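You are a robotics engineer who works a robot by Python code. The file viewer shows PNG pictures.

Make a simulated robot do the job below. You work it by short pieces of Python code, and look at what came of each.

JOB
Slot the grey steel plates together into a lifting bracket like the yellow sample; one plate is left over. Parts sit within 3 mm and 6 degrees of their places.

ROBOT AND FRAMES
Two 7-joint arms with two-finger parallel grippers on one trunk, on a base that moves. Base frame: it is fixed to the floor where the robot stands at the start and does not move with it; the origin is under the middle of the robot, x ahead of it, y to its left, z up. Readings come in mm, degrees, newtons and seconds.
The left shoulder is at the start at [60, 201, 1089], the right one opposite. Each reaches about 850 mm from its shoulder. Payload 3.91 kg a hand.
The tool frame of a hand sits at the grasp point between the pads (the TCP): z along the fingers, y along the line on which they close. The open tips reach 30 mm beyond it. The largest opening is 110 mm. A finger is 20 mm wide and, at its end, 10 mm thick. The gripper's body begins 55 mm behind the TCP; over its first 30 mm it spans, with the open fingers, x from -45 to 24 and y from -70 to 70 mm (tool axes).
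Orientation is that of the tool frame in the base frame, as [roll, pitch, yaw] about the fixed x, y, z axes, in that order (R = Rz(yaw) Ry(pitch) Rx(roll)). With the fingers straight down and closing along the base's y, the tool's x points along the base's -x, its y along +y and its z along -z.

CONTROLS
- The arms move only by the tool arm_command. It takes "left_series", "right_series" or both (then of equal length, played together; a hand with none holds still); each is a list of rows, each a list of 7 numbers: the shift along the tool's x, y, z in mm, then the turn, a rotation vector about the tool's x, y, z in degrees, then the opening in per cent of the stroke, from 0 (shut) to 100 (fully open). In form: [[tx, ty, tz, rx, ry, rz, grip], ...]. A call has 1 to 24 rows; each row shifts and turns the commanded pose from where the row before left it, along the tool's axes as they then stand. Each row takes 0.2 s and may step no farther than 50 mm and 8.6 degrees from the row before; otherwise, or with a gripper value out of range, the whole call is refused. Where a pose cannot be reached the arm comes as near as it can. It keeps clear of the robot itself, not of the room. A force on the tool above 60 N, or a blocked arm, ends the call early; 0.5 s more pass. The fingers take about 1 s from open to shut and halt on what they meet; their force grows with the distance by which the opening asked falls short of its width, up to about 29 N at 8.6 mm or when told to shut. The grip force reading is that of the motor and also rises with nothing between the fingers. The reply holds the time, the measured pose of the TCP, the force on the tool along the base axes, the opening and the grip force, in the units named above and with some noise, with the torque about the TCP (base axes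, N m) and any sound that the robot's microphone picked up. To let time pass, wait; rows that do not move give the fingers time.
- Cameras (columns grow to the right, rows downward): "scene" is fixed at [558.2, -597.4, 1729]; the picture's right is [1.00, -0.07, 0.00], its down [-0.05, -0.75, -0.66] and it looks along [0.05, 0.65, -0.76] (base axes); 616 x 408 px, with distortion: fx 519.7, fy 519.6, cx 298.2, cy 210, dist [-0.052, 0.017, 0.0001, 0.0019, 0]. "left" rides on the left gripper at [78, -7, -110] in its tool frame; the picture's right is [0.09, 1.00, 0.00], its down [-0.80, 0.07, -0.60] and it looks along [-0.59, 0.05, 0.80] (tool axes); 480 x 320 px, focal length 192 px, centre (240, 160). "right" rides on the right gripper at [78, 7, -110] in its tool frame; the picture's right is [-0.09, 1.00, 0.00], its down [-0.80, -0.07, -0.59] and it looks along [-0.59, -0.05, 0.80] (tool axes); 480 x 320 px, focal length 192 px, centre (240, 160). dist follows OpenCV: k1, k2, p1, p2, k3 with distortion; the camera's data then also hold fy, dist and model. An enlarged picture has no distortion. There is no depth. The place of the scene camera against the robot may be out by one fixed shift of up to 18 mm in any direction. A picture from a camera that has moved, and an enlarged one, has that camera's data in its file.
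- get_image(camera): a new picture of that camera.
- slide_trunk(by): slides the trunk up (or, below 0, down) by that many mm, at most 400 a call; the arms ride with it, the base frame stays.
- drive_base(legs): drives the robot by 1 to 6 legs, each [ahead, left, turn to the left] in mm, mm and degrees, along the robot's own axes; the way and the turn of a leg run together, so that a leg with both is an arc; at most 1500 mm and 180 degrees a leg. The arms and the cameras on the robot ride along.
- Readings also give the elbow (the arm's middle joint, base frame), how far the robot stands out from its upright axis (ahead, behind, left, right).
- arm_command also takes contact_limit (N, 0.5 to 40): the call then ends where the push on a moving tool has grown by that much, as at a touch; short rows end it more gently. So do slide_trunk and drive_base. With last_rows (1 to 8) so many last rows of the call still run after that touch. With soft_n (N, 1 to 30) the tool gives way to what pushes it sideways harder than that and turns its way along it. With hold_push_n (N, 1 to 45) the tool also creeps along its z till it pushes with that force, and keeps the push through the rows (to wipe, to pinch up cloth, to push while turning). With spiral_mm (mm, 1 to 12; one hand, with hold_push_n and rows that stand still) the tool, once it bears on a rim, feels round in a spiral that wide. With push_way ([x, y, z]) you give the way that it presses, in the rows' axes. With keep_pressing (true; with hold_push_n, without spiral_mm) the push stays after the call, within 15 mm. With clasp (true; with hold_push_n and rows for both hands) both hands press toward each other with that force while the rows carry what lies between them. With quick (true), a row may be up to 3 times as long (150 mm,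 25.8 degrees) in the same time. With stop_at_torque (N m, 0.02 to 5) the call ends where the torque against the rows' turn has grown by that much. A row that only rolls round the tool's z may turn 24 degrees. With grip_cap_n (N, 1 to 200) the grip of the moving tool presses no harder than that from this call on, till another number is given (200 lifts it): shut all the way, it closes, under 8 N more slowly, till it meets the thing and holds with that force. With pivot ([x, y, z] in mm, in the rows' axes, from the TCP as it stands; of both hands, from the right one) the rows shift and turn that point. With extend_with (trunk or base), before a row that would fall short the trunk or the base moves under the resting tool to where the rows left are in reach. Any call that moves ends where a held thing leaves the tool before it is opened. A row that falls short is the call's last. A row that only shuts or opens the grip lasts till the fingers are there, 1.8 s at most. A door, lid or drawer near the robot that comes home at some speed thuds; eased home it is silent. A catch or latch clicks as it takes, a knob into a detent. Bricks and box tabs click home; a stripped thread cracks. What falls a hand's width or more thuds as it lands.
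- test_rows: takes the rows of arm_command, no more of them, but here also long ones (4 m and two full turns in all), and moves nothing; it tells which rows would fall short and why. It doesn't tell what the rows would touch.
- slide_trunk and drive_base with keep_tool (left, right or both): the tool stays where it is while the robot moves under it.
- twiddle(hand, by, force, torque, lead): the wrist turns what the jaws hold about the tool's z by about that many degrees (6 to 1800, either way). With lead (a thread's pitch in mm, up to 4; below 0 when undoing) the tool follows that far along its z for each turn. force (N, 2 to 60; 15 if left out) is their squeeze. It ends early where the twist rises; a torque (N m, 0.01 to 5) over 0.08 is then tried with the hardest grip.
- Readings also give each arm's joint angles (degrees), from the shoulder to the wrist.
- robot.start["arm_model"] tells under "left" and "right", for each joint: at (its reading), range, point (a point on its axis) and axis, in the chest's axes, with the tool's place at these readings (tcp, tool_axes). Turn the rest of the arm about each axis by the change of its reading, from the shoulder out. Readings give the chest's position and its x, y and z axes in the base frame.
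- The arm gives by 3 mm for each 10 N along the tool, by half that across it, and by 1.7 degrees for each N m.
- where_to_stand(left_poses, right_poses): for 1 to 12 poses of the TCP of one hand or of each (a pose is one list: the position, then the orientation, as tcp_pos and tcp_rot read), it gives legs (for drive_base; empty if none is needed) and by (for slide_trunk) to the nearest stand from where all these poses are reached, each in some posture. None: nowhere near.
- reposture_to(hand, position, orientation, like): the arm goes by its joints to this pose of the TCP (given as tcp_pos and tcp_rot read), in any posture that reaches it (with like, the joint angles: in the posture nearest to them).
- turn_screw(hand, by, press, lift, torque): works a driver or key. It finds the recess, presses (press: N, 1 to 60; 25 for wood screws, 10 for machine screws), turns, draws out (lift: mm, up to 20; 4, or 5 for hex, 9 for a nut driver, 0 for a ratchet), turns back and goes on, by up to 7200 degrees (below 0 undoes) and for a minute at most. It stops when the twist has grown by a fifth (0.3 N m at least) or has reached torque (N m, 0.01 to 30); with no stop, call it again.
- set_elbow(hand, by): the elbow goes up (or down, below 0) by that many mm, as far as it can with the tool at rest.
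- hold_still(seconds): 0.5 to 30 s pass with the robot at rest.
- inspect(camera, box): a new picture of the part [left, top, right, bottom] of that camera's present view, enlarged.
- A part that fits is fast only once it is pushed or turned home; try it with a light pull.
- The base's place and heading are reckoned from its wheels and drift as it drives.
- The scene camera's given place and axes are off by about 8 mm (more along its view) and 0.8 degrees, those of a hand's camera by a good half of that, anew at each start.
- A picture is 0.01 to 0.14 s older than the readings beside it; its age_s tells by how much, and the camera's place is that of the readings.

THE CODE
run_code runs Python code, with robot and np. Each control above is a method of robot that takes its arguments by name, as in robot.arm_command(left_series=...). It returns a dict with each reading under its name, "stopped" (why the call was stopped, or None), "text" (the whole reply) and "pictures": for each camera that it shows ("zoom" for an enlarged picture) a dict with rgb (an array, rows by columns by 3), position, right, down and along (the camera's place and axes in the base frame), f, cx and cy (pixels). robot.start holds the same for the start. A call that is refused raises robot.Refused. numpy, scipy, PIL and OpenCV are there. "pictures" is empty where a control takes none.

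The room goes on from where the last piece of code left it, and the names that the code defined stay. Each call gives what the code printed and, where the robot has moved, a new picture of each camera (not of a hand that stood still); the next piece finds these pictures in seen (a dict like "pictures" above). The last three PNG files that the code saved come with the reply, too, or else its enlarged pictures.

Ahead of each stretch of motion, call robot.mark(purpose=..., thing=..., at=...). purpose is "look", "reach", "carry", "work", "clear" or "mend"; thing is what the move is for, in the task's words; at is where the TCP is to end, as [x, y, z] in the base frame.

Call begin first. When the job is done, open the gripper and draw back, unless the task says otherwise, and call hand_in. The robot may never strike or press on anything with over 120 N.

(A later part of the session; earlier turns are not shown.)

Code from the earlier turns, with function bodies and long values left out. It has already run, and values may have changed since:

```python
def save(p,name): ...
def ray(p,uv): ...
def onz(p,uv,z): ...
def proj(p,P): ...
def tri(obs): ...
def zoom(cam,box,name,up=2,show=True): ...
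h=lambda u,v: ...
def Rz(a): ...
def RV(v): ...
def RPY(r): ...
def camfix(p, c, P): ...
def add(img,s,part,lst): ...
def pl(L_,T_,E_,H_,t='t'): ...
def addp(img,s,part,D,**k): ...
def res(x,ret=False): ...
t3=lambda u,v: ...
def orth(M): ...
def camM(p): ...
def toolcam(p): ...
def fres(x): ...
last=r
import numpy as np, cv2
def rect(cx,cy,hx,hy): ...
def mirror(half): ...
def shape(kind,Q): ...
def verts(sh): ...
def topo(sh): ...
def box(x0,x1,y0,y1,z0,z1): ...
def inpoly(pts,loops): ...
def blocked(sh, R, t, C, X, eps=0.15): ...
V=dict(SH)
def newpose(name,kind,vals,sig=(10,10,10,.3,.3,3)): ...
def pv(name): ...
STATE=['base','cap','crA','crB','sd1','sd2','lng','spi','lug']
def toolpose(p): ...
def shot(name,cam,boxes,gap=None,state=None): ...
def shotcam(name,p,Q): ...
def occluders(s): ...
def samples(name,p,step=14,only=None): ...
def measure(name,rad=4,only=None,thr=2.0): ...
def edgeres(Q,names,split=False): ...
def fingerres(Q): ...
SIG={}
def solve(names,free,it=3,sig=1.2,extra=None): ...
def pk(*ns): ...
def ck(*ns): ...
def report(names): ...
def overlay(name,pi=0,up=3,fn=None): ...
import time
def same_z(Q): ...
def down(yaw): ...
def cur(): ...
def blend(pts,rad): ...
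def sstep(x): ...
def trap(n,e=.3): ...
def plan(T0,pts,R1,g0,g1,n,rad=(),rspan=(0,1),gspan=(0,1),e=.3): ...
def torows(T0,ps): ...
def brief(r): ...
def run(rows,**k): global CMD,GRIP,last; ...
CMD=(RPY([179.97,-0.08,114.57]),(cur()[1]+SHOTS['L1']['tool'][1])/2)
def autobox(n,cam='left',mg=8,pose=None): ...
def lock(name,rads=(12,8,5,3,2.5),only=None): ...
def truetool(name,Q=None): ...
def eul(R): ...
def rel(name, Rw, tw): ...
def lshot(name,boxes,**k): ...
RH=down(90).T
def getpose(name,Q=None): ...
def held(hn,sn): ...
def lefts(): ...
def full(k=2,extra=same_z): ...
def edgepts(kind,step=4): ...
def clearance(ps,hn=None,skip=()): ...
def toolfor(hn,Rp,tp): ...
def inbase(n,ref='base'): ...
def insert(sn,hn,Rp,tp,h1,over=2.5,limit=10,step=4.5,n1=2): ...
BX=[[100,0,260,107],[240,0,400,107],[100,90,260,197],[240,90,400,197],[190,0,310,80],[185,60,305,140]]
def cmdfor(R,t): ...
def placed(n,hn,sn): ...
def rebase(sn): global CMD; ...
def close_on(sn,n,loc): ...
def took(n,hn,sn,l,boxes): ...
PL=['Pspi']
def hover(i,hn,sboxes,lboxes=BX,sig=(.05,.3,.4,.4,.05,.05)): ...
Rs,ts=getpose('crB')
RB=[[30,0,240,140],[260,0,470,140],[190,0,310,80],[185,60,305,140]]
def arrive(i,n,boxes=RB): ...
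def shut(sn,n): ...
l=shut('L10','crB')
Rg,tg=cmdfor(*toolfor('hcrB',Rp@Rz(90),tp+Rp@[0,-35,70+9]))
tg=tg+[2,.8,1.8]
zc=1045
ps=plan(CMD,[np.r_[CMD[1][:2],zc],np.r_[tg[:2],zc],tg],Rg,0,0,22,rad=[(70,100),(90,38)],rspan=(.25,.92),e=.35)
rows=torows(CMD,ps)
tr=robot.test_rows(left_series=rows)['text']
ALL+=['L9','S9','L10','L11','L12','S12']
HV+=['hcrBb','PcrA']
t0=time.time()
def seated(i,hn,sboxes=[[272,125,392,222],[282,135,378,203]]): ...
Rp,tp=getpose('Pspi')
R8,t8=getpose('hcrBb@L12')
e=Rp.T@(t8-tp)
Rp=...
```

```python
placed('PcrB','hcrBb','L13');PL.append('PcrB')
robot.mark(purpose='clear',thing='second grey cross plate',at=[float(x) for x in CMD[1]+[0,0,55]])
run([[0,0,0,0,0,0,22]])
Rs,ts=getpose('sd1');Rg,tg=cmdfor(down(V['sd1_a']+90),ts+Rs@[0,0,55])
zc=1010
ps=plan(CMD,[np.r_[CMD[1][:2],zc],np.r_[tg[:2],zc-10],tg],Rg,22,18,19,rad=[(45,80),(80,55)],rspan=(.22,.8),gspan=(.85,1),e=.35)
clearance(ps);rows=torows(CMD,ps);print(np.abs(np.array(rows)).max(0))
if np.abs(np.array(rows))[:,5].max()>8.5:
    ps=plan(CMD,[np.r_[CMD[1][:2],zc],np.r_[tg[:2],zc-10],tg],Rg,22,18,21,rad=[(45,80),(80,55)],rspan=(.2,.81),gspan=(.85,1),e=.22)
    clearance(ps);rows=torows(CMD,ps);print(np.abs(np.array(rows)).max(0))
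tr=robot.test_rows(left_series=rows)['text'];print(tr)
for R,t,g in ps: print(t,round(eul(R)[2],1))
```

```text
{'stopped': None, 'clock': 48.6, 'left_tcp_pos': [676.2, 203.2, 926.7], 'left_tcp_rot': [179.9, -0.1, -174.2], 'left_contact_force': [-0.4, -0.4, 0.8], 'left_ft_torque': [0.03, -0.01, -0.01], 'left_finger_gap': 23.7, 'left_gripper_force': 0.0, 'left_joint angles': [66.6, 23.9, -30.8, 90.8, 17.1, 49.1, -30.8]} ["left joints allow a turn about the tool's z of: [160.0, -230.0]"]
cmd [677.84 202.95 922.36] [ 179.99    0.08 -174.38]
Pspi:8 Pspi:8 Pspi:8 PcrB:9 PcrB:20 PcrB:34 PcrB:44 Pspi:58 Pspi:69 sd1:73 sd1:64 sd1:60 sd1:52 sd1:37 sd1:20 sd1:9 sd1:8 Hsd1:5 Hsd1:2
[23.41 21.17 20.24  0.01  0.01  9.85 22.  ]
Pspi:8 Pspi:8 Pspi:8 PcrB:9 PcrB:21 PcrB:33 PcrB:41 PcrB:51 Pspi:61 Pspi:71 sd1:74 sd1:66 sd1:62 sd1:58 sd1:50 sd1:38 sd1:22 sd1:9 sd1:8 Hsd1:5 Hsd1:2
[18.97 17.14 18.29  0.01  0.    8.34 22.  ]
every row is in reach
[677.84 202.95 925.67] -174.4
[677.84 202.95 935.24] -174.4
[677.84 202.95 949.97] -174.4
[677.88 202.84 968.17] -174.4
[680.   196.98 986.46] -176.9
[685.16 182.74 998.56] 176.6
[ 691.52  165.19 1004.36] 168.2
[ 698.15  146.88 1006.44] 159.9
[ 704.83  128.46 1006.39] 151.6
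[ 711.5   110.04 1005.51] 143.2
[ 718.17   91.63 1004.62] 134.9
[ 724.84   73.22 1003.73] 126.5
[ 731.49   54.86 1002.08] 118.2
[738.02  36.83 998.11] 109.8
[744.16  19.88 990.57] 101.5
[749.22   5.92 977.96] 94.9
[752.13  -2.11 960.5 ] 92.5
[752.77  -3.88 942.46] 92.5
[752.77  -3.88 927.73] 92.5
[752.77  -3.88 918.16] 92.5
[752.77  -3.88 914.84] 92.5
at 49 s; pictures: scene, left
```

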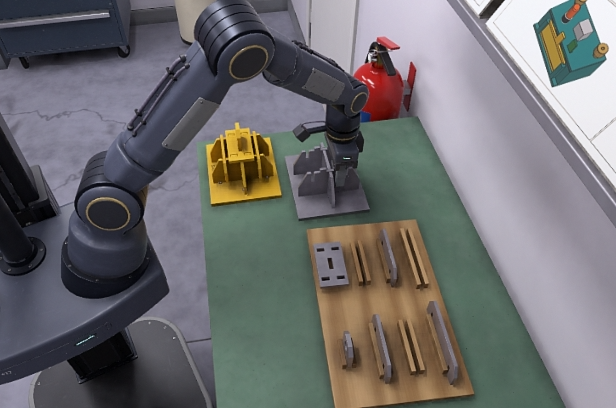

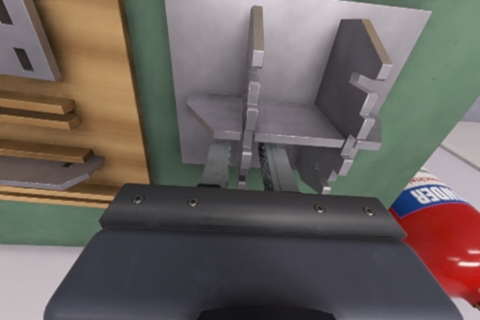

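```python
CMD=(CMD[0],np.array([677.2,202.4,925.8]))
Rg,tg=cmdfor(down(V['sd1_a']+90),ts+Rs@[0,0,55])
ps=plan(CMD,[np.r_[CMD[1][:2],zc],np.r_[tg[:2],zc-10],tg],Rg,22,18,21,rad=[(45,80),(80,55)],rspan=(.2,.81),gspan=(.85,1),e=.22)
clearance(ps);rows=torows(CMD,ps)
robot.mark(purpose='reach',thing='first grey side plate',at=[float(x) for x in tg])
run(rows);arrive(14,'sd1',[[0,0,210,140],[0,60,210,200],[190,20,310,100],[185,70,305,150]]);overlay('L14',0);overlay('L14',2)
```

```text
Pspi:7 Pspi:7 Pspi:7 PcrB:10 PcrB:23 PcrB:34 PcrB:42 PcrB:53 Pspi:62 Pspi:72 sd1:73 sd1:65 sd1:62 sd1:58 sd1:50 sd1:38 sd1:22 sd1:9 sd1:8 Hsd1:5 Hsd1:2
{'stopped': None, 'clock': 53.3, 'left_tcp_pos': [753.4, -3.2, 910.3], 'left_tcp_rot': [-179.8, 0.1, 92.8], 'left_contact_force': [0.2, -0.4, 0.3], 'left_ft_torque': [0.03, -0.03, 0.03], 'left_finger_gap': 20.0, 'left_gripper_force': 0.1, 'left_joint angles': [52.8, 30.8, -12.5, 81.2, -3.3, 50.9, -82.7]} ["left joints allow a turn about the tool's z of: [100.0, -290.0]"]
cmd [752.77  -3.88 914.84] [180.     0.    92.46]
L14 [753.48  -1.74 912.59] [-179.8     0.23   92.76]
L14 cap:208/0.20 sd1:70/0.28 [ 0.2  -0.2  -1.07 -0.   -0.    0.04]
true-cmd [ 0.92  1.93 -3.32] [-179.81    0.24   92.8 ] part in tool [ -0.86  -0.67 -51.38] [ 0.24 -0.23 -0.21]
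at 53 s; pictures: scene, left, ov_L14_0.png, ov_L14_2.png
```

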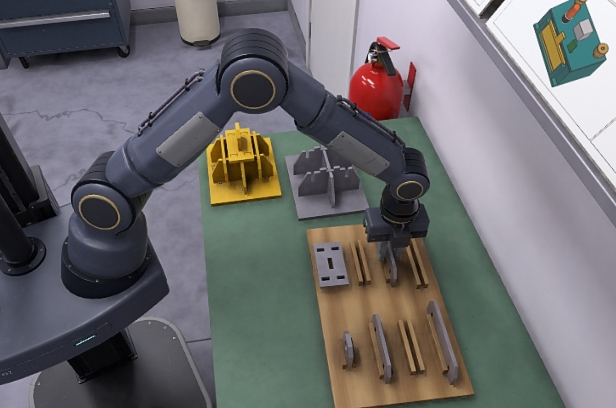

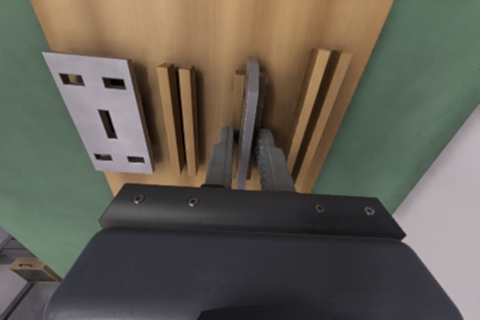

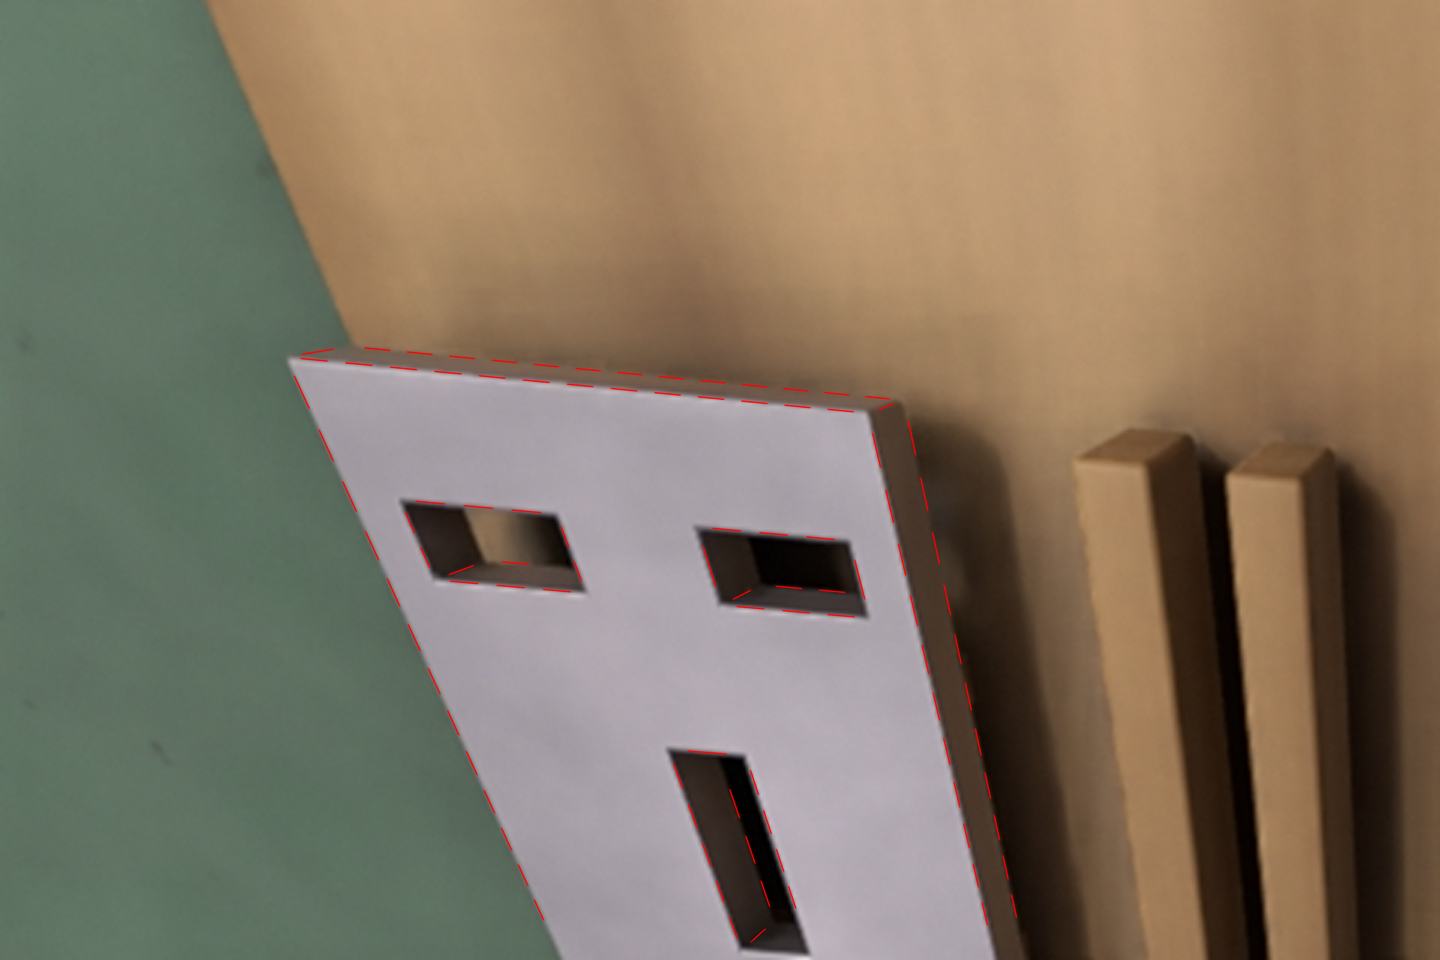

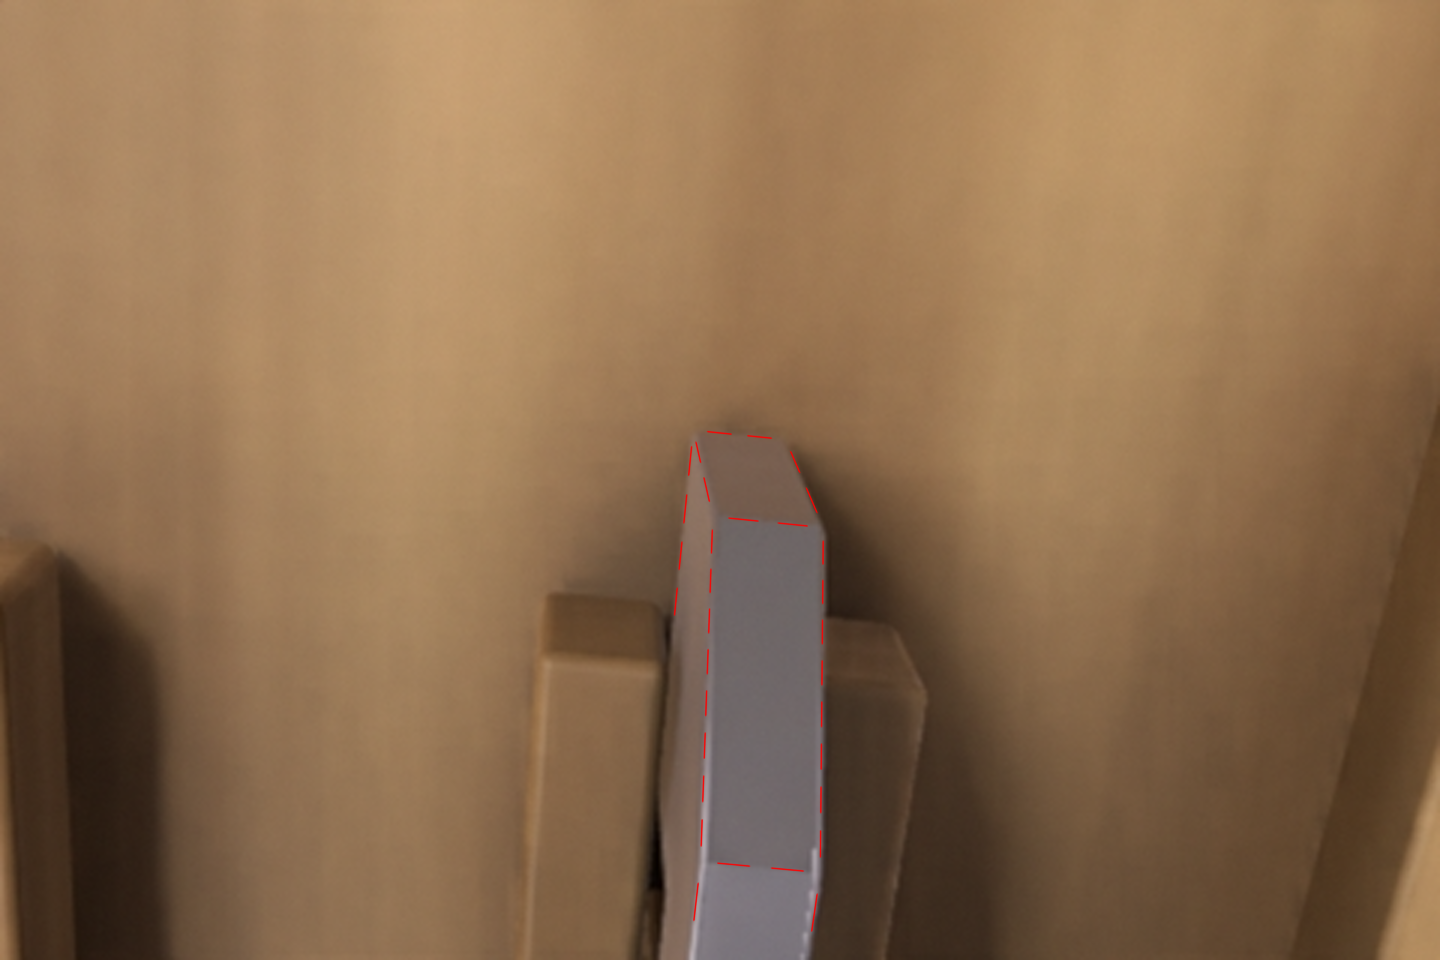

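```python
l=close_on('L14','sd1',None)
SB=[[0,0,210,140],[0,60,210,200],[190,20,310,100],[185,70,305,150]]
took('sd1','hsd1','L15',l,SB)
assert 4.5<last['left_finger_gap']<7
rebase('L15')
def sidepose(sg):
    pts=[]
    for n in('PcrB','PcrA'):
        R,t=getpose(n);pts.append(t+R@[0,-sg*V['b'],62])
    d=pts[1]-pts[0];c=(pts[0]+pts[1])/2;c[2]=V['base_z']+20
    return Rz(np.degrees(np.arctan2(d[1],d[0]))-90),c
Rp,tp=sidepose(1)
Rg,tg=cmdfor(*toolfor('hsd1',Rp,tp+[0,0,50+9]));tg=tg+[0.3,0,.6]
zc=1025
ps=plan(CMD,[np.r_[CMD[1][:2],zc-5],np.r_[tg[:2],zc],tg],Rg,0,0,17,rad=[(65,90),(80,36)],rspan=(.3,.85),e=.35)
clearance(ps,'hsd1');rows=torows(CMD,ps);print(np.abs(np.array(rows)).max(0),tg);tr=robot.test_rows(left_series=rows)['text'];print(tr)
if tr.startswith('every'):
    robot.mark(purpose='carry',thing='first grey side plate',at=[float(x) for x in tg-[0,0,59]])
    run(rows)
    BX=[[80,0,250,113],[220,0,390,113],[80,85,250,198],[220,85,390,198],[190,20,310,100],[185,70,305,150]]
    hover(16,'hsd1',[[272,125,392,222],[286,128,382,196]],BX)
    overlay('L16',4);overlay('L16',5);overlay('S16',1,2)
```

```text
{'stopped': None, 'clock': 54.1, 'left_tcp_pos': [752.1, -0.9, 910.9], 'left_tcp_rot': [-179.8, 0.1, 92.8], 'left_contact_force': [0.2, -0.3, 0.5], 'left_ft_torque': [0.02, -0.02, -0.01], 'left_finger_gap': 5.8, 'left_gripper_force': 28.8, 'left_joint angles': [52.7, 30.6, -12.6, 81.7, -3.4, 50.7, -82.7]} ["left joints allow a turn about the tool's z of: [100.0, -290.0]"]
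cmd [752.73  -2.99 911.22] [-179.81    0.24   92.46]
L15 [752.5   -3.05 912.84] [-179.7     0.13   92.69]
L15 cap:208/0.14 hsd1@L15:68/0.22 [-0.18  0.84 -0.94  0.04 -0.05 -0.01]
hsd1 [ -0.02  -0.55 -51.42   0.12  -0.03   0.  ] [0.04 0.18 0.59 0.19 0.05 0.04]
hsd1@L15 in sd1 [-0.59  0.05  0.33] [0.03 0.26 0.09]
Hsd1:0 Hsd1:0 Hsd1:8 Hsd1:30 Hsd1:54 Hsd1:73 Hsd1:83 Pspi:77 PcrB:57 PcrB:40 PcrB:36 PcrB:36 PcrB:33 PcrA:26 PcrA:15 PcrA:5 PcrB:2
[26.91  5.19 23.99  0.03  0.    0.35  0.  ] [691.67 238.96 988.53]
every row is in reach
{'stopped': None, 'clock': 57.8, 'left_tcp_pos': [691.1, 239.7, 987.8], 'left_tcp_rot': [-179.8, 0.0, 95.1], 'left_contact_force': [-0.1, 0.4, -2.1], 'left_ft_torque': [-0.01, -0.02, 0.03], 'left_finger_gap': 5.8, 'left_gripper_force': 29.0, 'left_joint angles': [79.2, 20.0, -19.1, 81.0, 9.9, 60.4, -119.0]} ["left joints allow a turn about the tool's z of: [60.0, -320.0]"]
cmd [691.67 238.96 988.53] [-179.97    0.12   95.24]
L16 [690.93 240.49 988.29] [-179.93    0.07   95.14]
L16 base:112/0.18 Pspi:178/0.15 PcrA:226/0.32 hsd1b@L16:154/0.16 PcrB:76/0.25 [ 0.27  0.06  0.23  0.02  0.06 -0.01]
S16 base:153/0.18 Pspi:103/0.20 PcrA:149/0.16 PcrB:195/0.20 hsd1b@L16:68/0.20 []
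base [653.22 234.61 857.81  -0.    -0.     5.82]
hsd1b [ -0.03  -0.57 -51.45   0.12  -0.06   0.01] [-0.01 -0.02 -0.03 -0.   -0.03  0.01]
Pspi in base [0.33 0.42 0.33] [-0.02 -0.03 -0.09]
PcrA in base [ 0.62 35.69  0.24] [ 0.03 -0.08 90.25]
PcrB in base [  0.27 -34.1    0.16] [-0.04 -0.03 90.08]
hsd1b@L16 in base [38.24  1.45 79.26] [ 0.07  0.08 -0.68]
true-cmd [-0.47  1.58 -0.01] [-179.87    0.04   95.13]
at 58 s; pictures: scene, left, ov_L16_4.png, ov_L16_5.png, ov_S16_1.png
```

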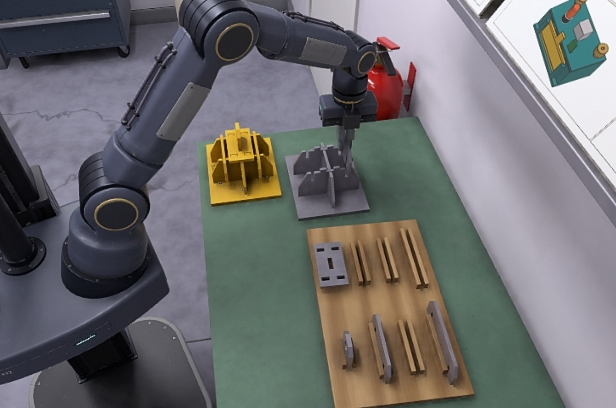

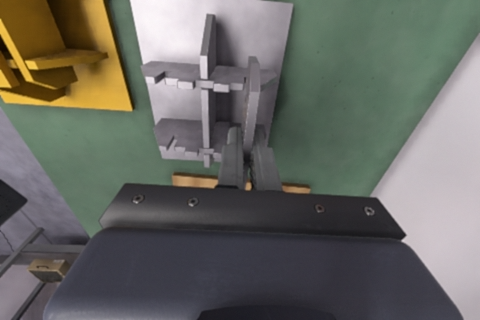

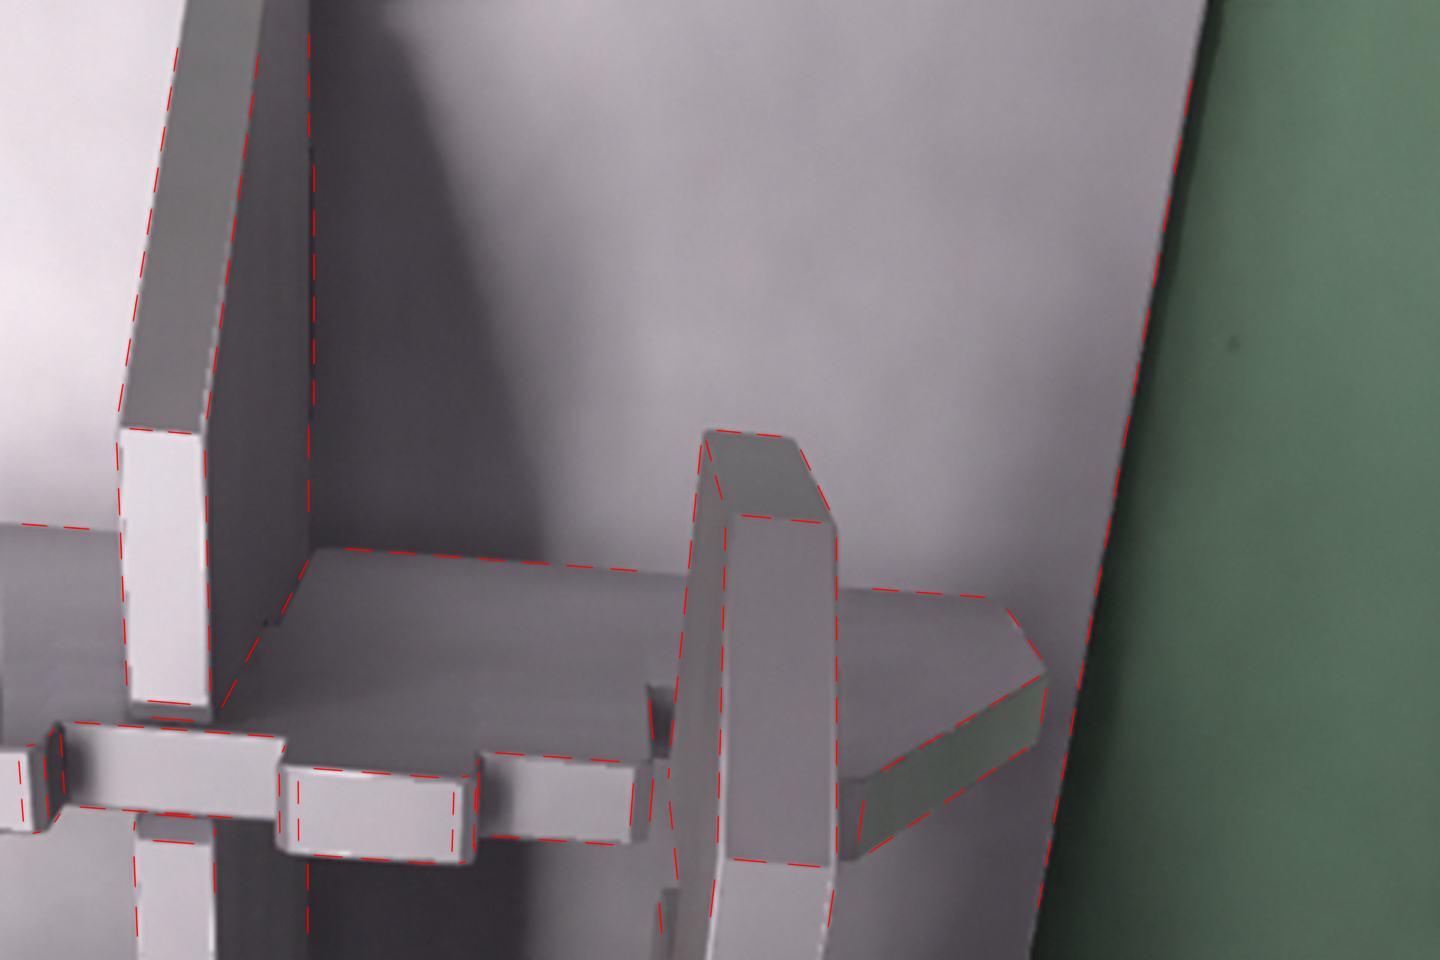

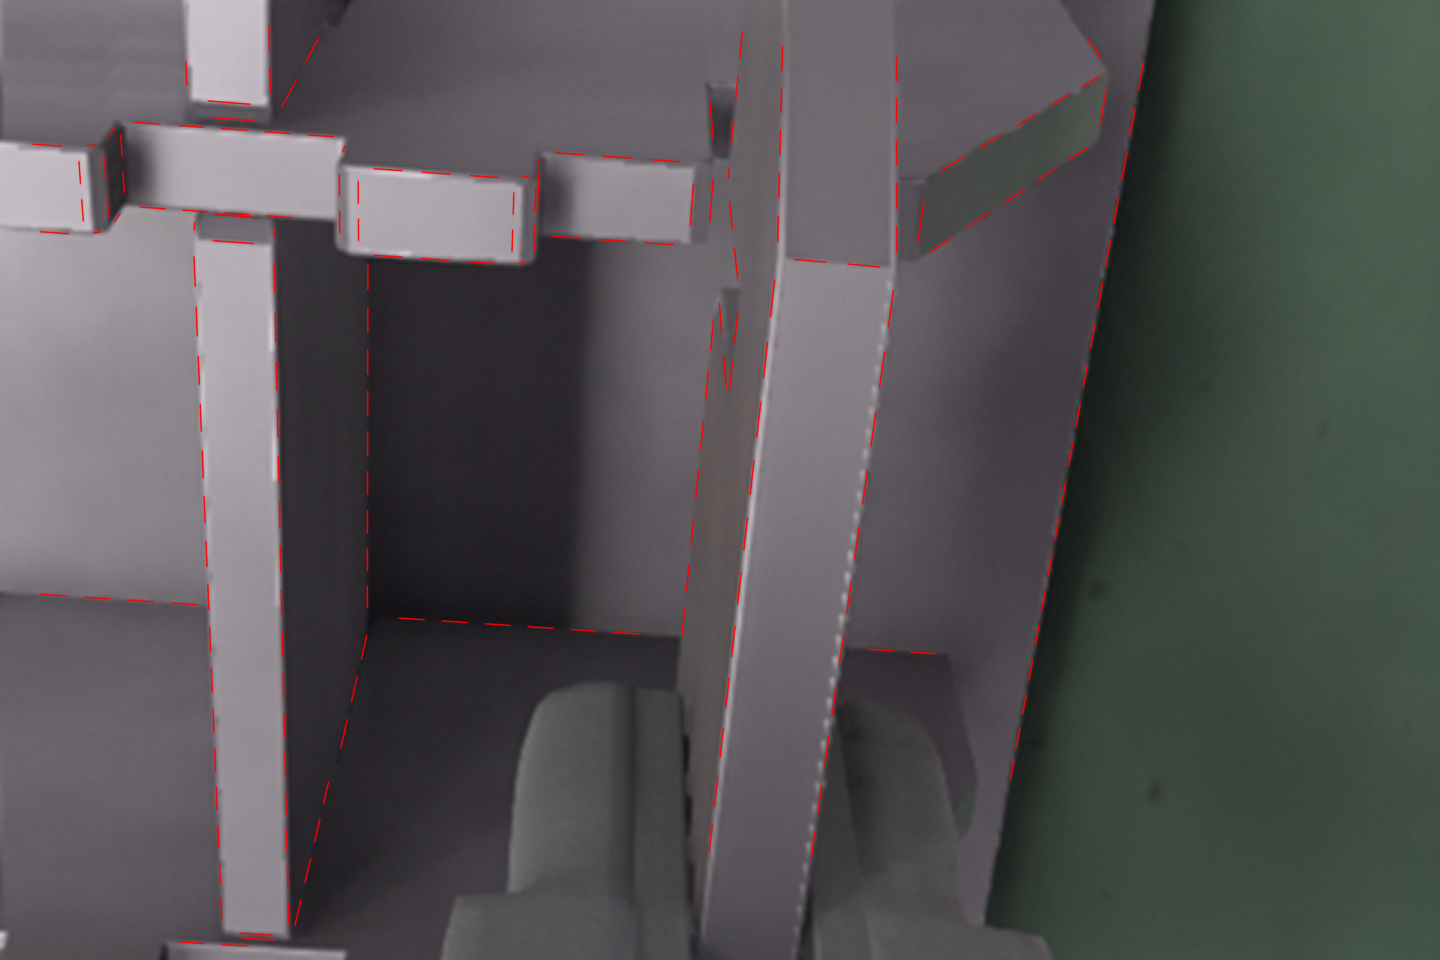

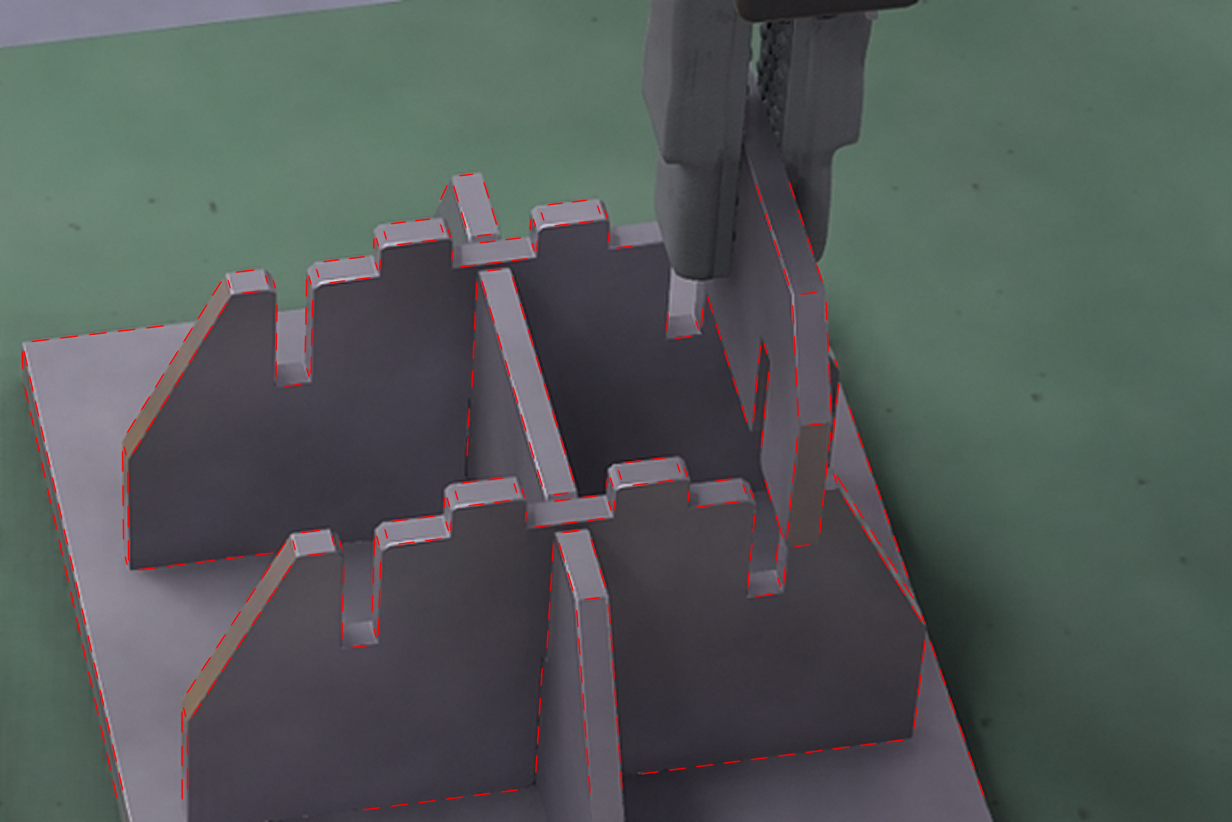

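```python
Rp,tp=sidepose(1);R_,t_=getpose('hsd1b@L16');print(Rp.T@(t_-tp),eul(Rp.T@R_))
insert('L16','hsd1b',Rp,tp,53,step=5,limit=10,over=2)
seated(17,'hsd1b')
```

```text
[-0.19  0.6  59.26] [ 0.07  0.08 -0.32]
seat tcp [691.37 240.02 929.26] 13
{'stopped': None, 'clock': 60.8, 'left_tcp_pos': [690.1, 238.7, 928.5], 'left_tcp_rot': [179.6, 0.0, 95.5], 'left_contact_force': [0.6, 1.3, 2.8], 'left_ft_torque': [0.01, 0.0, -0.02], 'left_finger_gap': 5.8, 'left_gripper_force': 29.6, 'left_joint angles': [80.3, 25.6, -18.0, 83.8, 12.3, 51.8, -120.2]} ["left joints allow a turn about the tool's z of: [60.0, -320.0]"]
cmd [691.83 238.44 927.27] [179.95   0.19  95.56]
L17 [691.43 238.46 929.6 ] [179.59   0.11  95.7 ]
L17 base:94/0.10 Pspi:155/0.27 PcrA:327/0.28 hsd1b@L17:137/0.13 PcrB:25/0.31 [ 0.11  0.84  0.17  0.02  0.03 -0.13]
S17 base:162/0.23 Pspi:74/0.24 PcrA:79/0.16 PcrB:197/0.21 hsd1b@L17:52/0.18 []
Pspi in base [0.33 0.14 0.44] [-0.02 -0.09 -0.11]
PcrA in base [ 0.53 35.37  0.34] [ 0.05  0.02 90.17]
PcrB in base [  0.3  -34.44   0.39] [-0.04 -0.17 89.9 ]
hsd1b@L17 in base [38.92  0.14 20.51] [ 0.04 -0.44 -0.23]
true-cmd [-0.29  0.85  2.5 ]
at 61 s; pictures: scene, left, ov_L17_5.png, ov_S17_1.png
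```

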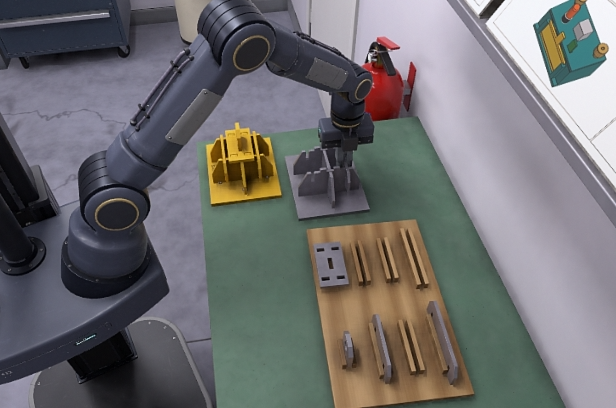

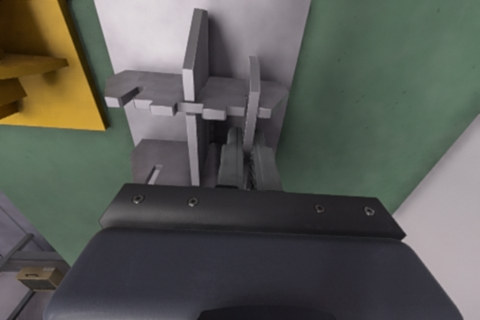

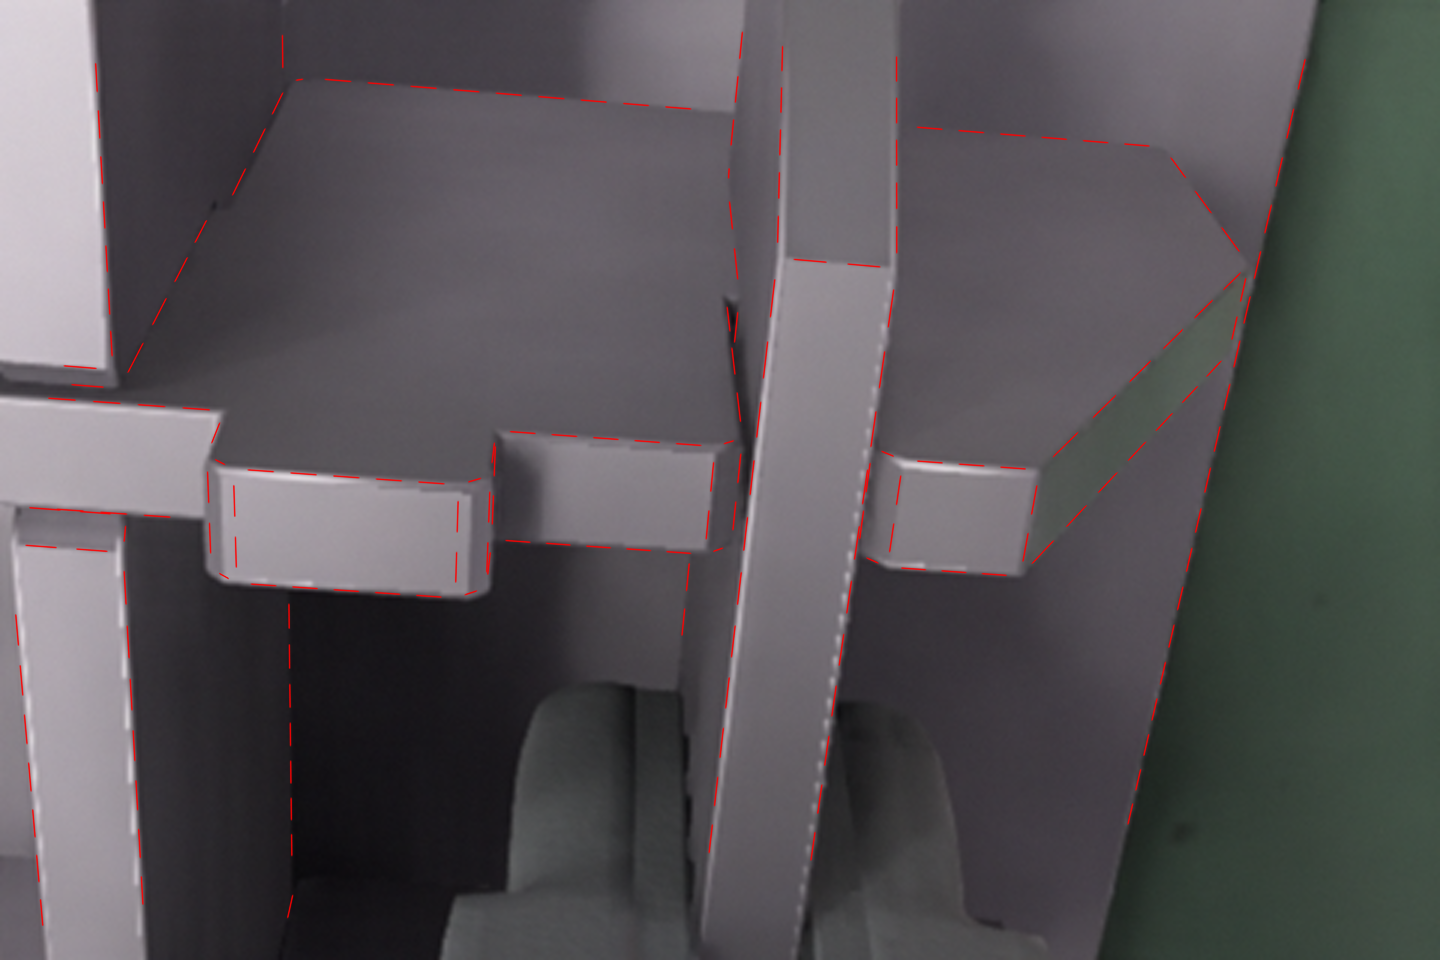

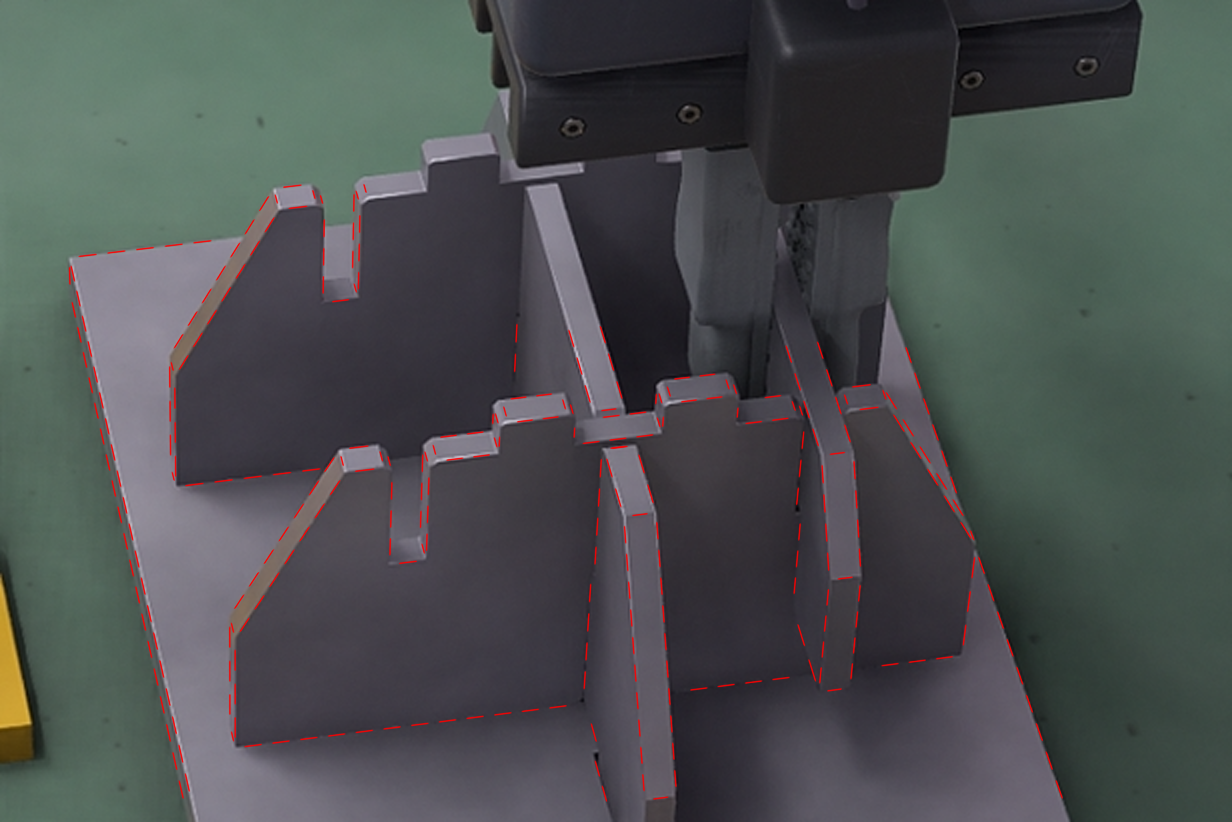

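```python
placed('Psd1','hsd1b','L17');PL.append('Psd1')
robot.mark(purpose='clear',thing='first grey side plate',at=[float(x) for x in CMD[1]+[0,0,55]])
run([[0,0,0,0,0,0,18]])
Rs,ts=getpose('sd2');Rg,tg=cmdfor(down(V['sd2_a']+90),ts+Rs@[0,0,53.5])
Rg=Rg@RV([.15,0,0])
zc=1015
ps=plan(CMD,[np.r_[CMD[1][:2],zc],np.r_[tg[:2],zc-15],tg],Rg,18,18,21,rad=[(48,100),(100,52)],rspan=(.25,.8),e=.35)
clearance(ps);rows=torows(CMD,ps);print(np.abs(np.array(rows)).max(0));tr=robot.test_rows(left_series=rows)['text'];print(tr)
SB2=[[60,20,240,140],[290,0,480,130],[290,70,480,200],[190,20,310,100],[185,70,305,150]]
if tr.startswith('every'):
    robot.mark(purpose='reach',thing='second grey side plate',at=[float(x) for x in tg])
    run(rows);arrive(18,'sd2',SB2);overlay('L18',0);overlay('L18',3)
```

```text
{'stopped': None, 'clock': 62.5, 'left_tcp_pos': [689.7, 238.3, 928.8], 'left_tcp_rot': [179.7, -0.1, 95.6], 'left_contact_force': [-1.3, -0.7, -0.9], 'left_ft_torque': [-0.03, 0.03, -0.02], 'left_finger_gap': 19.9, 'left_gripper_force': 0.0, 'left_joint angles': [80.2, 25.5, -18.0, 83.9, 12.3, 51.8, -120.1]} ["left joints allow a turn about the tool's z of: [60.0, -320.0]"]
cmd [691.83 238.44 927.27] [179.95   0.19  95.56]
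Psd1:7 Psd1:7 Psd1:7 PcrB:25 PcrB:37 PcrB:46 Pspi:54 Pspi:62 Pspi:86 HcrA:95 HcrA:94 HcrA:92 sd2:86 sd2:67 sd2:59 sd2:49 sd2:30 sd2:9 sd2:7 Hsd2:4 Hsd2:0
[35.59  2.16 23.59  0.02  0.02  0.3  18.  ]
every row is in reach
{'stopped': None, 'clock': 67.1, 'left_tcp_pos': [705.5, -196.3, 911.6], 'left_tcp_rot': [180.0, -0.5, 92.7], 'left_contact_force': [-0.2, 0.4, -0.4], 'left_ft_torque': [-0.01, -0.04, 0.07], 'left_finger_gap': 19.9, 'left_gripper_force': 0.1, 'left_joint angles': [31.6, 35.7, -7.9, 81.3, -14.7, 51.9, -51.4]} ["left joints allow a turn about the tool's z of: [140.0, -270.0]"]
cmd [ 706.41 -196.31  913.35] [-179.85    0.     92.43]
L18 [ 705.56 -197.02  911.88] [179.95  -0.39  92.8 ]
L18 lug:17/0.24 lng:86/0.42 sd2:68/0.28 [-0.68  0.47  0.74 -0.   -0.   -0.06]
true-cmd [-1.53 -0.24 -0.73] [179.95  -0.38  92.74] part in tool [  1.47   0.82 -52.48] [-0.38  0.01 -0.17]
at 67 s; pictures: scene, left, ov_L18_0.png, ov_L18_3.png
```

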